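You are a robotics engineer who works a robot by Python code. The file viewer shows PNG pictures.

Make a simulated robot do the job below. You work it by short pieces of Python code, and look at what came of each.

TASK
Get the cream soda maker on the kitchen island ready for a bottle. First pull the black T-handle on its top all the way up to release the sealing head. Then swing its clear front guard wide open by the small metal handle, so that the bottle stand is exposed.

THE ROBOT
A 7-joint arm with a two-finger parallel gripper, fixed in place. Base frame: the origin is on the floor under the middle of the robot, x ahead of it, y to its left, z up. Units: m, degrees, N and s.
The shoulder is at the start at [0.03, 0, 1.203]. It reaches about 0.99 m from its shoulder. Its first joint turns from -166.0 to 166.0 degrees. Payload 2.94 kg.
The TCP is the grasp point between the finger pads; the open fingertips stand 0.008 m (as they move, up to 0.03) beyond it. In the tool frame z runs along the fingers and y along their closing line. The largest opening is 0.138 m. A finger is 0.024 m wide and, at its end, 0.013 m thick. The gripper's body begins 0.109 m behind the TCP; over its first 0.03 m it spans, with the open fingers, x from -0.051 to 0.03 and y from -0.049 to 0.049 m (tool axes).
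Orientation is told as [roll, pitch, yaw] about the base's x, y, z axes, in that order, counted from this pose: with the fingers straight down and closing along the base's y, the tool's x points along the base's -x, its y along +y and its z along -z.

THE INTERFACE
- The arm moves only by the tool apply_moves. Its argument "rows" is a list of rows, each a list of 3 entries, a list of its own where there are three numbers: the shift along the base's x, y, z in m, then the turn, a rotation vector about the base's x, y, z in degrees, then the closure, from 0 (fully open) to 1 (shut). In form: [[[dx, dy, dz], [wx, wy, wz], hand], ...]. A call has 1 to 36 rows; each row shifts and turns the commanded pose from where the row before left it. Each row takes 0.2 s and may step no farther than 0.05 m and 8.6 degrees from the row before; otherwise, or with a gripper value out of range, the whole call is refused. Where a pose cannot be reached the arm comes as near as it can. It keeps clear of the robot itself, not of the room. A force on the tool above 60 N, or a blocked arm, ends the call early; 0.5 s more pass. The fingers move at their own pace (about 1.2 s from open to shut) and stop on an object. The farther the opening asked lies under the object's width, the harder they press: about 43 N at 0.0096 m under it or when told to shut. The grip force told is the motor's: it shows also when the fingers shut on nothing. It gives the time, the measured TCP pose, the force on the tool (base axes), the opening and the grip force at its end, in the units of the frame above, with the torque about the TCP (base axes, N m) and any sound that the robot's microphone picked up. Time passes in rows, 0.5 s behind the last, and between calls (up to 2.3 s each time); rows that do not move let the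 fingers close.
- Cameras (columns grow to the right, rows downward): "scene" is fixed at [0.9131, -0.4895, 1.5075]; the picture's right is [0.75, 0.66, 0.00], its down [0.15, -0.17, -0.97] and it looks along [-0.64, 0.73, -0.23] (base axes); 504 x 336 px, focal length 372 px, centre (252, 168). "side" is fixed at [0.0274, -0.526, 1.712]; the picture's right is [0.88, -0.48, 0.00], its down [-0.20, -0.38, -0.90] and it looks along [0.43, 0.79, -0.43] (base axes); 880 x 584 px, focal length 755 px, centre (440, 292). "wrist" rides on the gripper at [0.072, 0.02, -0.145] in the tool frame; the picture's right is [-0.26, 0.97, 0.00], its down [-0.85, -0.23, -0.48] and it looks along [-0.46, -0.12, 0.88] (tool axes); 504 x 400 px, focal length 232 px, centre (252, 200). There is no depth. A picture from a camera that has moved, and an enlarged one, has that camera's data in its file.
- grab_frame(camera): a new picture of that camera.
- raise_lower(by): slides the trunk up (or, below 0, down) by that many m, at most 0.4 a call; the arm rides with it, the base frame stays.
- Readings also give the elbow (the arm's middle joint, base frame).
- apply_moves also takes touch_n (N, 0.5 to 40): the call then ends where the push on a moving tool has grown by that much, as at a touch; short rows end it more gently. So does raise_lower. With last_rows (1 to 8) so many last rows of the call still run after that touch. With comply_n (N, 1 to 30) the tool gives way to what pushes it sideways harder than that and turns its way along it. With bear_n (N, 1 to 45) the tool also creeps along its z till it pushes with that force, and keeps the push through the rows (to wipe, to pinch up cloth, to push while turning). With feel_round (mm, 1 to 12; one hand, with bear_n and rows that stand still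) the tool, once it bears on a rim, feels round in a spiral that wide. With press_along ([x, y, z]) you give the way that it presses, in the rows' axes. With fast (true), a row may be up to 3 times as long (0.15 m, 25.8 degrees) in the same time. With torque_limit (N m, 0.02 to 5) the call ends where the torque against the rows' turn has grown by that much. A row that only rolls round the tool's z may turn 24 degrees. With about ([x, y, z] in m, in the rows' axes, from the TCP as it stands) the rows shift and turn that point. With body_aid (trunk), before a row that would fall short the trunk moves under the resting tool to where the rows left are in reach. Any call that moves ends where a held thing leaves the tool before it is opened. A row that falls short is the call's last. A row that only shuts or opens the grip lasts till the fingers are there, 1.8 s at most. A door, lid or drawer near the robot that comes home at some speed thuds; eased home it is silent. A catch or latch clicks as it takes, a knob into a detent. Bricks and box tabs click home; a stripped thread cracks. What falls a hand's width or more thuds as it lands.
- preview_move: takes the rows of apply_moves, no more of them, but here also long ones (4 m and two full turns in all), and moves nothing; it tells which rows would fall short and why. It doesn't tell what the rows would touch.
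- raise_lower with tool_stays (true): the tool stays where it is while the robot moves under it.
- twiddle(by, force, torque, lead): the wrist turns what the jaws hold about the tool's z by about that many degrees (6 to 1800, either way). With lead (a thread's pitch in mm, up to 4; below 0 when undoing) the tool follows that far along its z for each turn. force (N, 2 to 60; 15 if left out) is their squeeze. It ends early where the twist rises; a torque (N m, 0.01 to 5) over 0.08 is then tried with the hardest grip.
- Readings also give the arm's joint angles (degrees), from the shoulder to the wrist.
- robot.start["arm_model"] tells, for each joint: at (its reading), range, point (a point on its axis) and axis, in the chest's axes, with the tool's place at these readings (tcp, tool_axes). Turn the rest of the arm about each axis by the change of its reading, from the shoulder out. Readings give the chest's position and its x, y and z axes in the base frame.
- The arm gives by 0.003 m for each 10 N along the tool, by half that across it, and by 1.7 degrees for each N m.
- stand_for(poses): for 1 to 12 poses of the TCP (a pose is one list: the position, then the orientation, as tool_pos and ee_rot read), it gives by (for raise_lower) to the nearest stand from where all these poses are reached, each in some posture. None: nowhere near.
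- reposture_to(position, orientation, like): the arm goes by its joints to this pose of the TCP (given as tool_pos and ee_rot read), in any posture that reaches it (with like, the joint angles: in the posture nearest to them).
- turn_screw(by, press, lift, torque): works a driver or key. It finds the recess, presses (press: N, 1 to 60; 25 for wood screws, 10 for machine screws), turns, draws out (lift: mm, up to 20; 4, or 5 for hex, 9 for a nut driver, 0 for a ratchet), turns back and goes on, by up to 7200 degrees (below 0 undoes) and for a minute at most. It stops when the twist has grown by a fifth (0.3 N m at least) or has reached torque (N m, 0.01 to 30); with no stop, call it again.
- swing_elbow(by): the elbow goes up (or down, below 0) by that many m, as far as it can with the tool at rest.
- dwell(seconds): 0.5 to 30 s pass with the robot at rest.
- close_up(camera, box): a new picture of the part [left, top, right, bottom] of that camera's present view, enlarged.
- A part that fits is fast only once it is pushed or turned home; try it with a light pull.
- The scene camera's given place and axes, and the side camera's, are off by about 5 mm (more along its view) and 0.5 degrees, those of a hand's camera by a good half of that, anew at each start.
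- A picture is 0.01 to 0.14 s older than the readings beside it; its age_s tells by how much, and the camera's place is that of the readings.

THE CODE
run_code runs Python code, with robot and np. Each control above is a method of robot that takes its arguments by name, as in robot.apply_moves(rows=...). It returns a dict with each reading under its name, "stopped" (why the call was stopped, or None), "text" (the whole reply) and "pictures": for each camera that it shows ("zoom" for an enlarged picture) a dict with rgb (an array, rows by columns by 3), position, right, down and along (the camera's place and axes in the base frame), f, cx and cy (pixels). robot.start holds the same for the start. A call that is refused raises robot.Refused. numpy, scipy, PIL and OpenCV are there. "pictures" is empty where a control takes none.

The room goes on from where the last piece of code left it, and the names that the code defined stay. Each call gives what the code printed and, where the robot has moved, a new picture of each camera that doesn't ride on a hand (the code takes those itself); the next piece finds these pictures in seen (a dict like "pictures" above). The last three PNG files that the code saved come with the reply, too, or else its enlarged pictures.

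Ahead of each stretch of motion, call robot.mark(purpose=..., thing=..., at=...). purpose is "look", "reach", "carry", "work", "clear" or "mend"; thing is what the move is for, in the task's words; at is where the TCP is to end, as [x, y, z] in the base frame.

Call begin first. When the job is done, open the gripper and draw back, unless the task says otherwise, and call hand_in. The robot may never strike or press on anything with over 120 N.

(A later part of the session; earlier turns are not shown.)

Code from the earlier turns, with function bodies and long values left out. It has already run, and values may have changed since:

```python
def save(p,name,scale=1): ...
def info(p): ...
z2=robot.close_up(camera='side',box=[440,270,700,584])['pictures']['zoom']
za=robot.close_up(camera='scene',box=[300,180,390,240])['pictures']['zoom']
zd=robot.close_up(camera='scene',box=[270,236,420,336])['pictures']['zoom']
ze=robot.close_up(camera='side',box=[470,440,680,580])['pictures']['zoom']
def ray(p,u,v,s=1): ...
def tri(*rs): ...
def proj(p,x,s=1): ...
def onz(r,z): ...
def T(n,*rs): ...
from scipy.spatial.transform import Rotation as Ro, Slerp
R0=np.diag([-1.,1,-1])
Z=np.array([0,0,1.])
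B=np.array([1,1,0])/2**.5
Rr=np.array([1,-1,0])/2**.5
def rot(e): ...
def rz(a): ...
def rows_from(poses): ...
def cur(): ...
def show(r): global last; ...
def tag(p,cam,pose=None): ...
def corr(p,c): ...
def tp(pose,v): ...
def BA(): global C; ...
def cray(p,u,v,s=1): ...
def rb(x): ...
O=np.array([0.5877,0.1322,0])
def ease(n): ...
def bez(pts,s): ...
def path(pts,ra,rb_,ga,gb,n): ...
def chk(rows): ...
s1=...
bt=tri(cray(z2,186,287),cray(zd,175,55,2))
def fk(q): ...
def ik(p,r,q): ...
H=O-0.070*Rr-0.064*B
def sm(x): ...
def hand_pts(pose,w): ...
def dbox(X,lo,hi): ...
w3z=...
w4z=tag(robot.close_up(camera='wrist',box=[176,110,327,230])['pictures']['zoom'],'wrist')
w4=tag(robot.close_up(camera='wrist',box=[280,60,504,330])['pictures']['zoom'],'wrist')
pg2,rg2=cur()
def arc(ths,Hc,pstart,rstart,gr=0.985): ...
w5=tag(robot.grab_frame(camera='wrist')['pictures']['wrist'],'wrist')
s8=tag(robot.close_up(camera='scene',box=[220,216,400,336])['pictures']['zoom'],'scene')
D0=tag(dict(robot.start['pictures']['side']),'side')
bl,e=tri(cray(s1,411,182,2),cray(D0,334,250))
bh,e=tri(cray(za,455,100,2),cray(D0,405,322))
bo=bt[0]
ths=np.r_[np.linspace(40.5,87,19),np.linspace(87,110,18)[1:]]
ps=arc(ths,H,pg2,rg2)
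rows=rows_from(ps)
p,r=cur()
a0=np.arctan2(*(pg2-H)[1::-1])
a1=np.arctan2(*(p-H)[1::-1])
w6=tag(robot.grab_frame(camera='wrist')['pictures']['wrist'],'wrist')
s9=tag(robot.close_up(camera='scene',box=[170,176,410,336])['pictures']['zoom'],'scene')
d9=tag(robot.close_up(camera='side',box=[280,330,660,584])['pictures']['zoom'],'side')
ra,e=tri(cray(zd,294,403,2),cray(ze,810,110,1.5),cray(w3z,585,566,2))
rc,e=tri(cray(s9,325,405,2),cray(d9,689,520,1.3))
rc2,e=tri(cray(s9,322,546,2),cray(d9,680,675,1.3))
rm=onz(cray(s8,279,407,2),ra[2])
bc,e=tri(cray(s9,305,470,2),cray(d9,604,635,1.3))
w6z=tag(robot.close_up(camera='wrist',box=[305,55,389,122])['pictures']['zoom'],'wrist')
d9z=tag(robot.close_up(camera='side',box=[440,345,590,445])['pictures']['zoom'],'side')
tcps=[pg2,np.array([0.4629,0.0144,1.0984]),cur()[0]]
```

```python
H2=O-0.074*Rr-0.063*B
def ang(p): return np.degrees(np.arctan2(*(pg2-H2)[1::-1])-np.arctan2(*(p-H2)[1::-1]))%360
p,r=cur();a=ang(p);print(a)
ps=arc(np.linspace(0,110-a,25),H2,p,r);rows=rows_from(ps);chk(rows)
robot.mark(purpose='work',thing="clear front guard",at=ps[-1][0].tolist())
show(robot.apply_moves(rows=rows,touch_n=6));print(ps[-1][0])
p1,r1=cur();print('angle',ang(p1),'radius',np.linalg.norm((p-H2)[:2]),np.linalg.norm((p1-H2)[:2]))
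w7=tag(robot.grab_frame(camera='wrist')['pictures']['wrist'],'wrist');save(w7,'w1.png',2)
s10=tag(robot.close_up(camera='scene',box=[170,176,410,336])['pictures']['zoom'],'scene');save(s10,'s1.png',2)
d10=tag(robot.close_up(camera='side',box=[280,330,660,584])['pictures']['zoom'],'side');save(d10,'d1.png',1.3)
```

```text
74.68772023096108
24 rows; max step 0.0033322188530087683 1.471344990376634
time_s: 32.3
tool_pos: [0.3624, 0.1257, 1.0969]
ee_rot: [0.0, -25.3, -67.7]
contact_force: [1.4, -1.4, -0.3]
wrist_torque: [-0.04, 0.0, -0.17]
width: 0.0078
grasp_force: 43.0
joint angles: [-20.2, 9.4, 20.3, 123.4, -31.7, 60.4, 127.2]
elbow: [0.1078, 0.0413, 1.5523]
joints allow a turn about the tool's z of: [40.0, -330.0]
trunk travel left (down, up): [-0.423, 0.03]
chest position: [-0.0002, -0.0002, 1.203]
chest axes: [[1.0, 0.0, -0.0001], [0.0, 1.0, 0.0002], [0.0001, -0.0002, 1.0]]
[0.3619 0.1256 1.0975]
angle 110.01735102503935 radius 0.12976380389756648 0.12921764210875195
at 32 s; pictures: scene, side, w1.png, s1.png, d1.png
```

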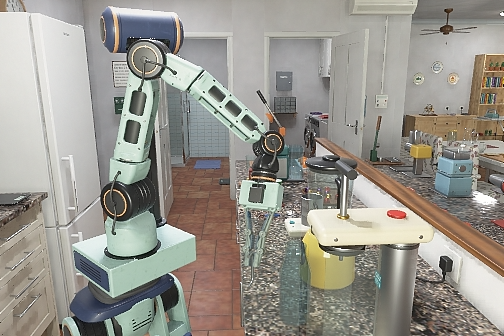

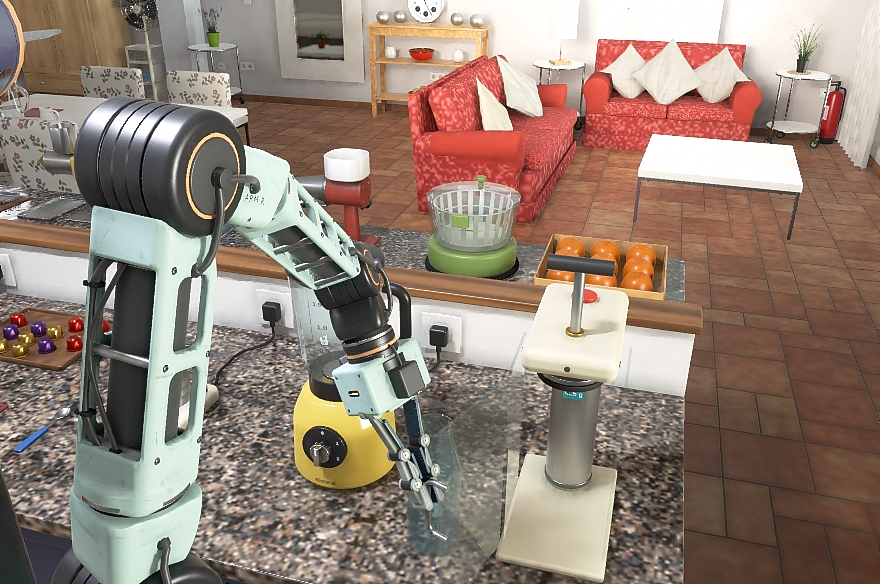

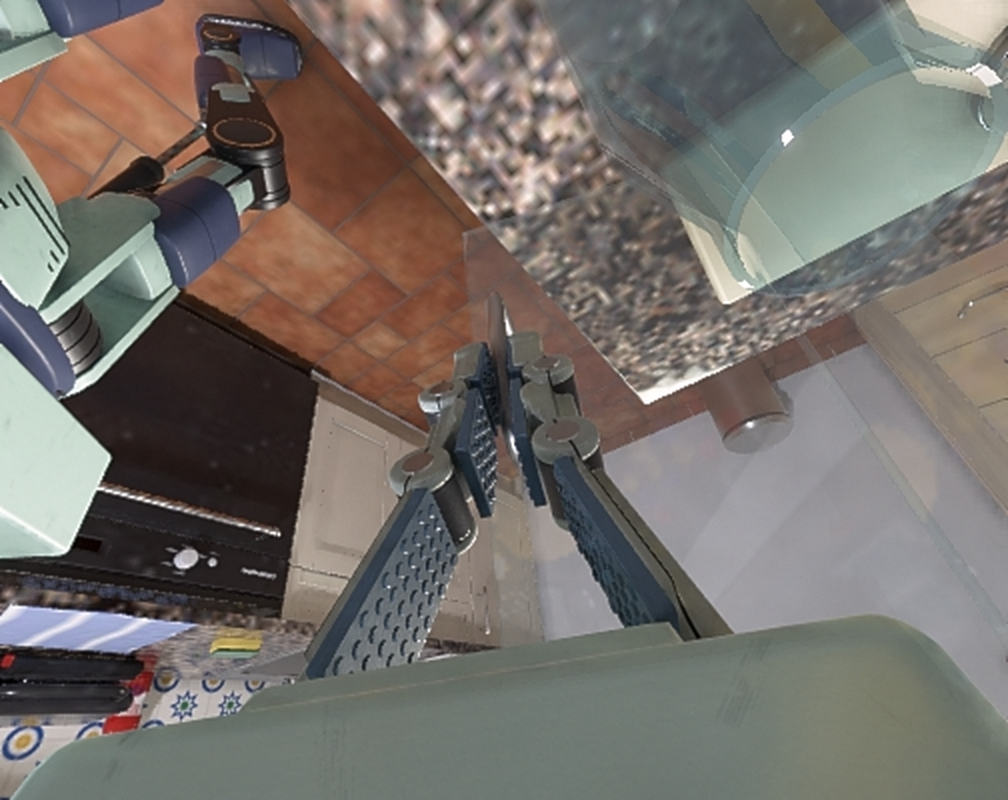

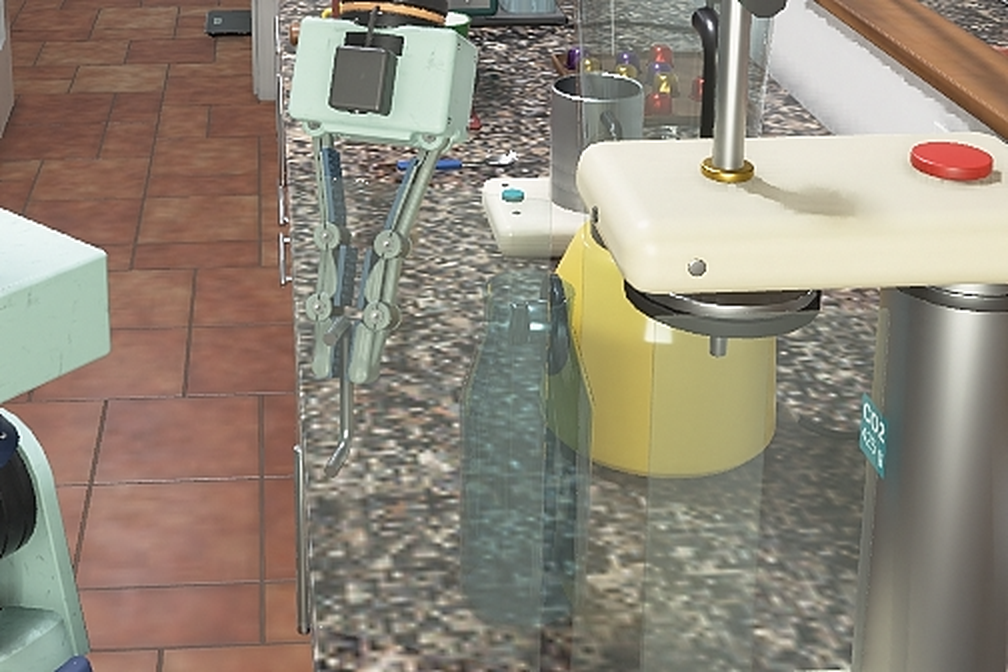

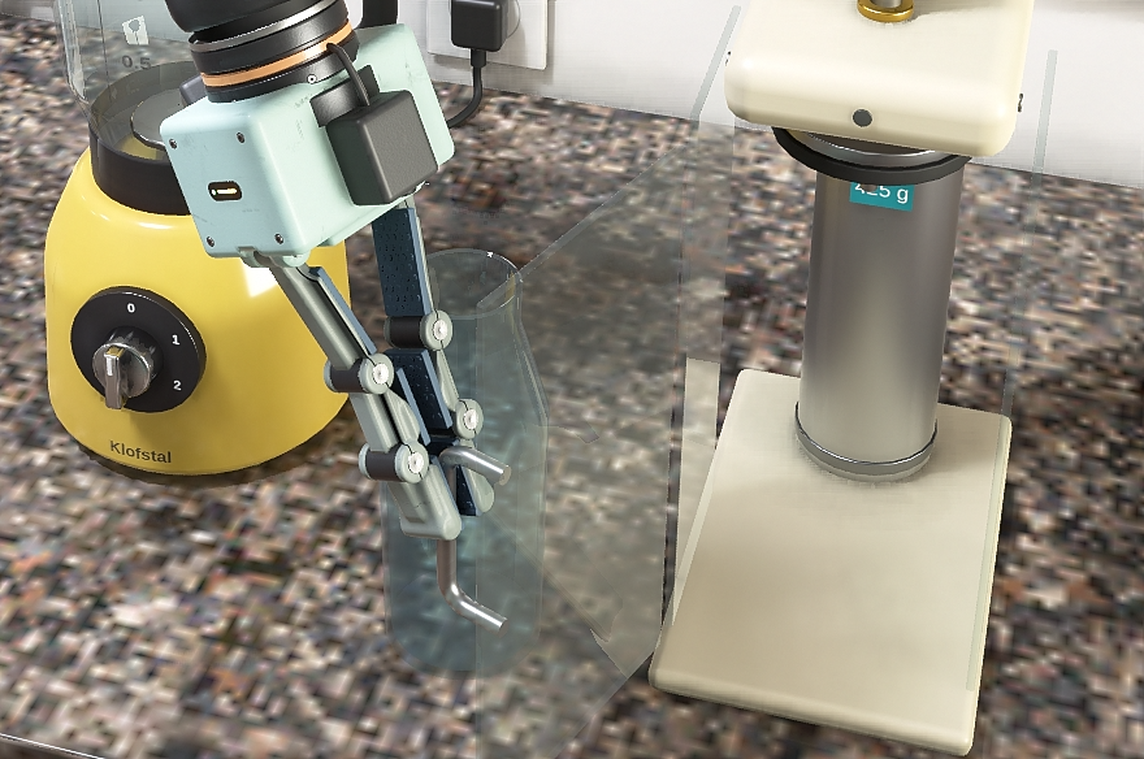

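```python
rd_,e=tri(cray(s10,329,340,2),cray(d10,502,476,1.3));print('root',rb(rd_),e,'door angle',np.degrees(np.arctan2(*(ra-H2)[1::-1])-np.arctan2(*(rd_-H2)[1::-1]))%360)
print('rim',[round(np.linalg.norm((onz(cray(z2,u,v),1.112)-bo)[:2]),4) for u,v in ((150,285),(223,289))],[round(np.linalg.norm((onz(cray(w7,u,v,2),1.112)-bo)[:2]),4) for u,v in ((728,220),(790,297),(880,62))])
def bottle_clear(pose,w):
    X=hand_pts(pose,w);dr=np.linalg.norm(X[:,:2]-rb(bo)[:2],axis=1)
    zs=np.linspace(.92,1.115,40);rs=np.interp(zs,[.92,1.05,1.095,1.115],[.042,.042,.03,.03])
    return np.hypot(np.maximum(0,dr[:,None]-rs),X[:,2:3]-zs).min()
p,r=cur()
for da in (0,5,10,15):
    pp=H2+rz(-da).apply(p-H2);rr=rz(-da*.6)*r
    print(110+da,round(bottle_clear((pp,rr),.008),3),round(bottle_clear((pp,rr),.036),3),round(np.linalg.norm((tp((pp,rr),[.072,.02,-.145])-bl)[:2]),3))
```

```text
root [-0.1186 -0.1787  1.1094] [0.0007, 0.0007] door angle 110.32190502284445
rim [np.float64(0.026), np.float64(0.0268)] [np.float64(0.0319), np.float64(0.0245), np.float64(0.0312)]
110 0.045 0.032 0.192
115 0.037 0.024 0.178
120 0.029 0.016 0.164
125 0.022 0.009 0.151
at 32 s; pictures: none, as the robot has not moved
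```

```python
p,r=cur()
ps=[(H2+rz(-da).apply(p-H2),rz(-da*.7)*r,.985) for da in np.linspace(0,10,11)];rows=rows_from(ps);chk(rows)
robot.mark(purpose='work',thing="clear front guard",at=ps[-1][0].tolist())
show(robot.apply_moves(rows=rows,touch_n=4));print(ps[-1][0])
p1,r1=cur();print('angle',ang(p1),'radius',np.linalg.norm((p1-H2)[:2]))
d11=tag(robot.close_up(camera='side',box=[280,330,660,584])['pictures']['zoom'],'side');save(d11,'d1.png',1.3)
```

```text
10 rows; max step 0.002255244681756415 0.7000000000000138
time_s: 34.5
tool_pos: [0.3618, 0.1481, 1.0972]
ee_rot: [0.0, -25.3, -74.2]
contact_force: [-0.8, -4.0, 0.5]
wrist_torque: [-0.08, 0.05, 0.1]
width: 0.0078
grasp_force: 43.2
joint angles: [-22.5, 13.2, 20.5, 118.7, -30.1, 64.8, 134.2]
elbow: [0.1308, 0.0532, 1.5475]
joints allow a turn about the tool's z of: [40.0, -340.0]
trunk travel left (down, up): [-0.423, 0.03]
chest position: [-0.0003, -0.0004, 1.203]
chest axes: [[1.0, 0.0, 0.0], [0.0, 1.0, 0.0005], [0.0, -0.0005, 1.0]]
[0.3619 0.1482 1.0969]
angle 119.96316925583633 radius 0.1292817406115407
at 35 s; pictures: scene, side, d1.png
```

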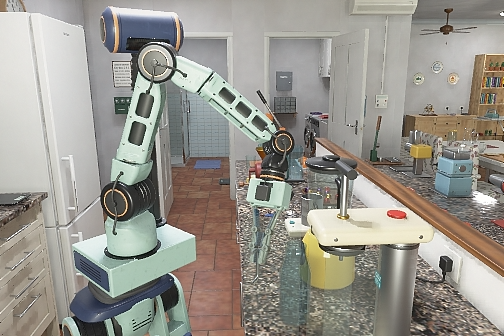

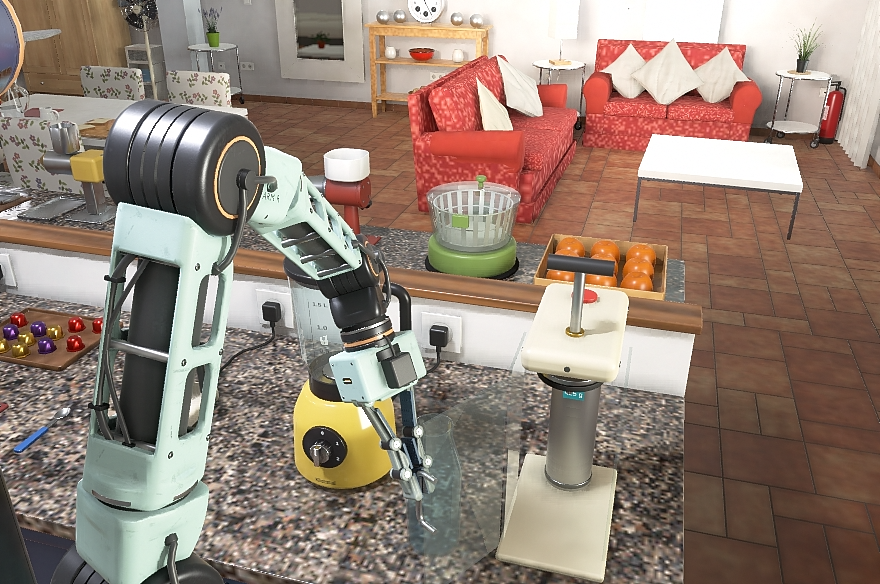

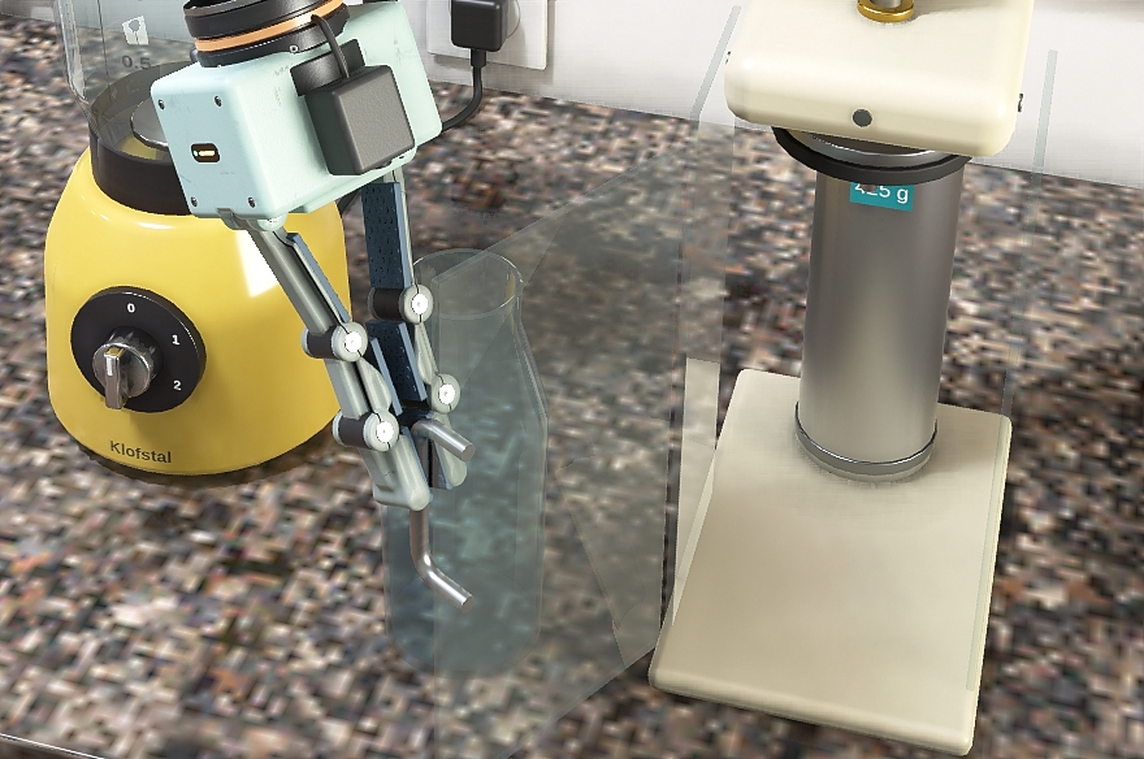

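```python
p,r=cur();tzz=r.as_matrix()@R0[:,2]
nout=-np.r_[tzz[:2],0];nout/=np.linalg.norm(nout)
end=np.array([0.33,0.13,1.36])
pts=[p,p+Z*0.08+0.022*nout,np.array([0.335,0.16,1.28]),end]
n=15;ss=ease(n);Re=rot([0,-15,-60]);d=(Re*r.inv()).as_rotvec()
ps=[(bez(pts,s),Ro.from_rotvec(d*sm((s-.3)/.7))*r,.78*(1-sm((i-8)/7))) for i,s in enumerate(ss)]
dd=rz(-120).apply(Rr);dn=rz(-120).apply(-B)
for q in ps:
    w=.138*(1-q[2]);X=hand_pts(q,w);W=O+X[:,:1]*Rr+X[:,1:2]*B+X[:,2:]*Z-H2
    Y=np.c_[W@dd,W@dn,W[:,2]]
    cam=tp(q,[.072,.02,-.145])
    print(q[0],round(w,3),'pane',round(dbox(Y,[0,-.003,.93],[.147,.003,1.207]),3),'handle',round(dbox(Y,[.12,0,1.02],[.128,.038,1.115]),3),'bottle',round(bottle_clear(q,w),3),'cam-blender',round(np.linalg.norm((cam-bl)[:2]),3),round(cam[2],2))
rows3=[[[0,0,0],[0,0,0],0.78]]+rows_from(ps);chk(rows3)
print(robot.preview_move(rows=rows3)['text'])
```

```text
[0.3618 0.1481 1.0972] 0.03 pane 0.013 handle 0.009 bottle 0.019 cam-blender 0.164 1.2
[0.3616 0.1489 1.1003] 0.03 pane 0.013 handle 0.009 bottle 0.019 cam-blender 0.163 1.2
[0.3608 0.151  1.109 ] 0.03 pane 0.016 handle 0.01 bottle 0.02 cam-blender 0.162 1.21
[0.3595 0.1537 1.1228] 0.03 pane 0.019 handle 0.01 bottle 0.022 cam-blender 0.159 1.22
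[0.3574 0.1565 1.1412] 0.03 pane 0.022 handle 0.011 bottle 0.026 cam-blender 0.157 1.24
[0.3547 0.1586 1.1632] 0.03 pane 0.025 handle 0.023 bottle 0.032 cam-blender 0.156 1.26
[0.3513 0.1596 1.1882] 0.03 pane 0.026 handle 0.044 bottle 0.05 cam-blender 0.156 1.29
[0.3475 0.1591 1.2149] 0.03 pane 0.027 handle 0.069 bottle 0.074 cam-blender 0.161 1.32
[0.3436 0.157  1.2423] 0.03 pane 0.029 handle 0.096 bottle 0.101 cam-blender 0.169 1.35
[0.3398 0.1536 1.269 ] 0.036 pane 0.046 handle 0.122 bottle 0.127 cam-blender 0.18 1.38
[0.3365 0.149  1.294 ] 0.052 pane 0.069 handle 0.147 bottle 0.15 cam-blender 0.192 1.41
[0.3339 0.1438 1.316 ] 0.073 pane 0.089 handle 0.169 bottle 0.171 cam-blender 0.203 1.43
[0.332  0.1387 1.3344] 0.096 pane 0.106 handle 0.188 bottle 0.188 cam-blender 0.211 1.45
[0.3308 0.1342 1.3482] 0.117 pane 0.119 handle 0.202 bottle 0.201 cam-blender 0.217 1.47
[0.3302 0.1311 1.3569] 0.132 pane 0.127 handle 0.212 bottle 0.21 cam-blender 0.221 1.48
[0.33 0.13 1.36] 0.138 pane 0.13 handle 0.215 bottle 0.213 cam-blender 0.222 1.48
16 rows; max step 0.0277247678674734 3.580971350085192
every row is in reach
at 35 s; pictures: scene, side
```

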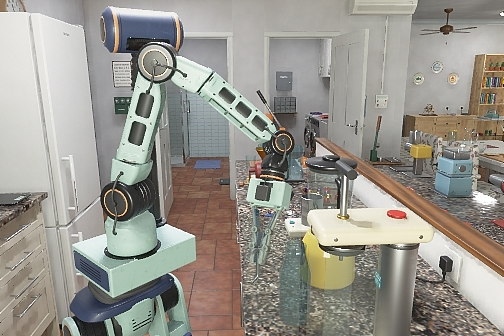

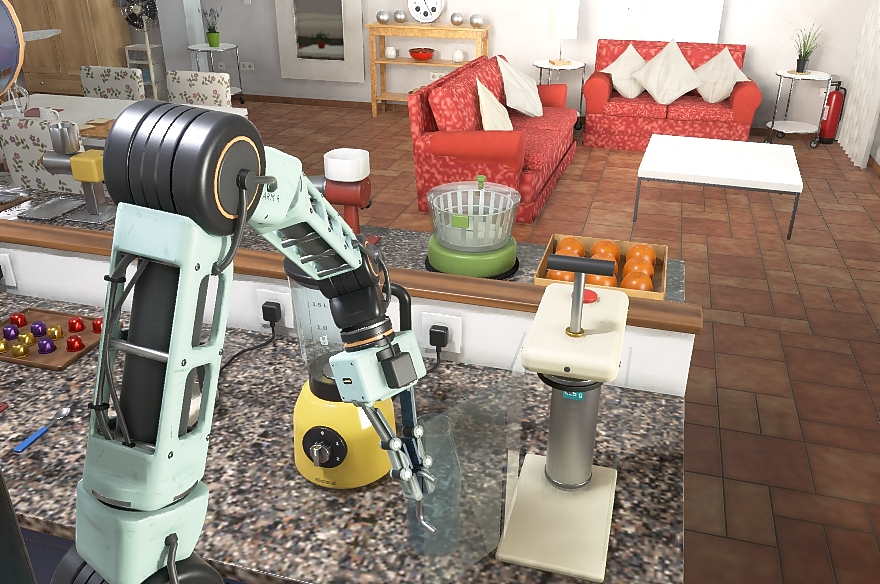

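```python
robot.mark(purpose='clear',thing="guard's small metal handle",at=end.tolist())
show(robot.apply_moves(rows=rows3))
s12=tag(robot.close_up(camera='scene',box=[300,150,390,210])['pictures']['zoom'],'scene');save(s12,'s1.png',2)
s13=tag(robot.close_up(camera='scene',box=[170,176,410,336])['pictures']['zoom'],'scene');save(s13,'s2.png',2)
d12=tag(robot.close_up(camera='side',box=[280,330,660,584])['pictures']['zoom'],'side');save(d12,'d1.png',1.3)
```

```text
time_s: 39.2
tool_pos: [0.3305, 0.1313, 1.3593]
ee_rot: [0.3, -14.9, -60.5]
contact_force: [0.5, -0.9, -0.4]
wrist_torque: [0.02, -0.01, 0.02]
width: 0.1376
grasp_force: 0.0
joint angles: [-38.3, -8.6, -2.0, 94.6, -15.2, 95.4, 95.5]
elbow: [0.0155, -0.0116, 1.562]
joints allow a turn about the tool's z of: [20.0, -270.0]
trunk travel left (down, up): [-0.423, 0.03]
chest position: [-0.0003, -0.0, 1.2026]
chest axes: [[1.0, 0.0, 0.0], [0.0, 1.0, 0.0], [0.0, 0.0, 1.0]]
at 39 s; pictures: scene, side, s1.png, s2.png, d1.png
```

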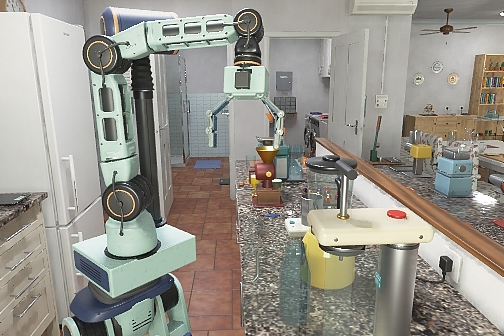

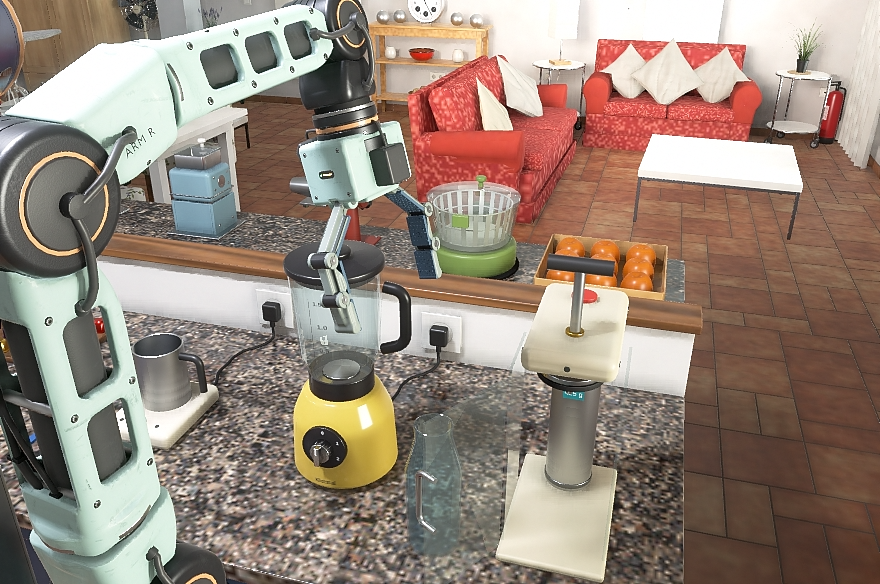

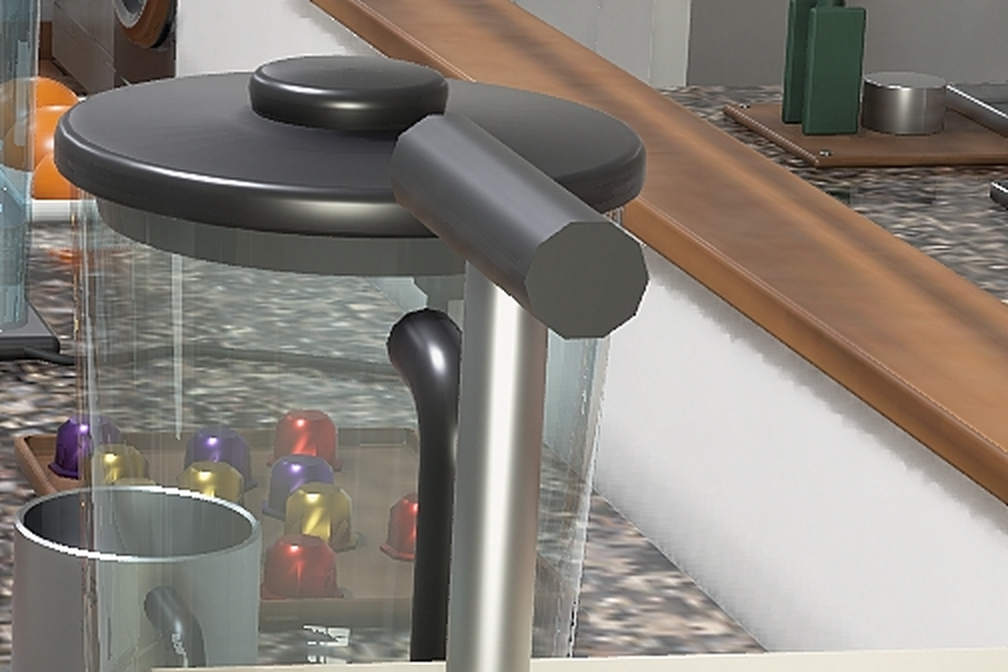

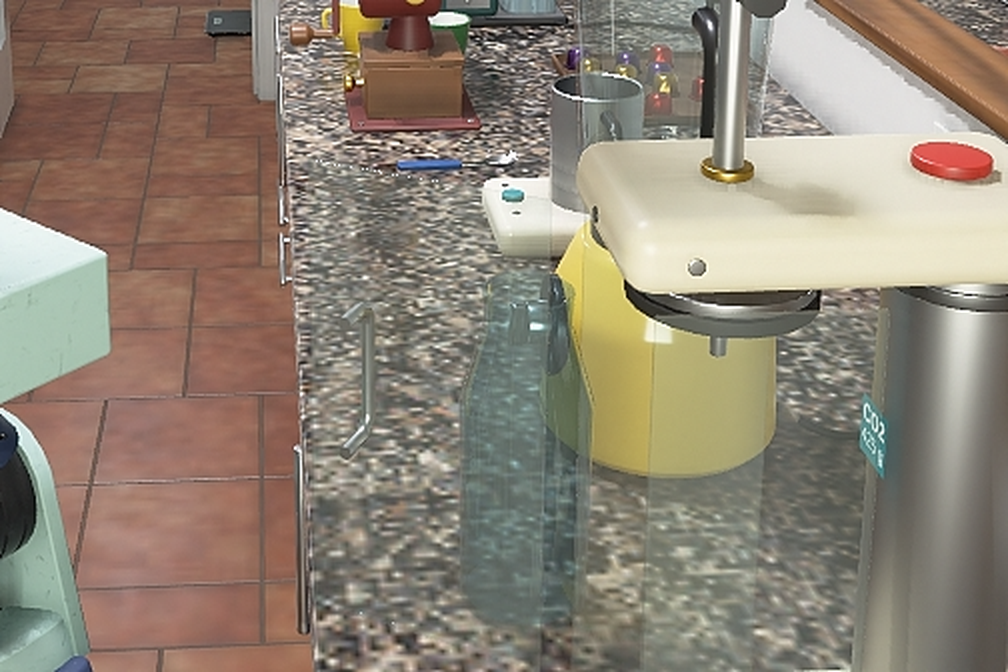

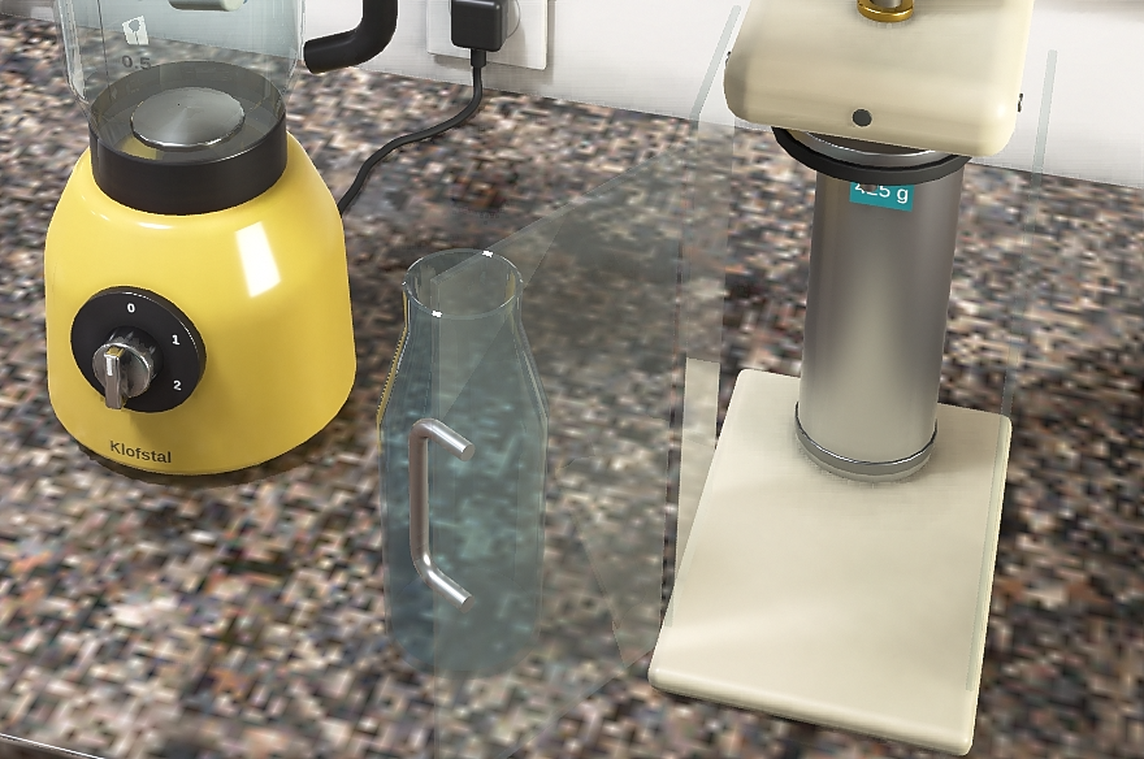

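Request:
hand_in()

```text
Handed in.
```

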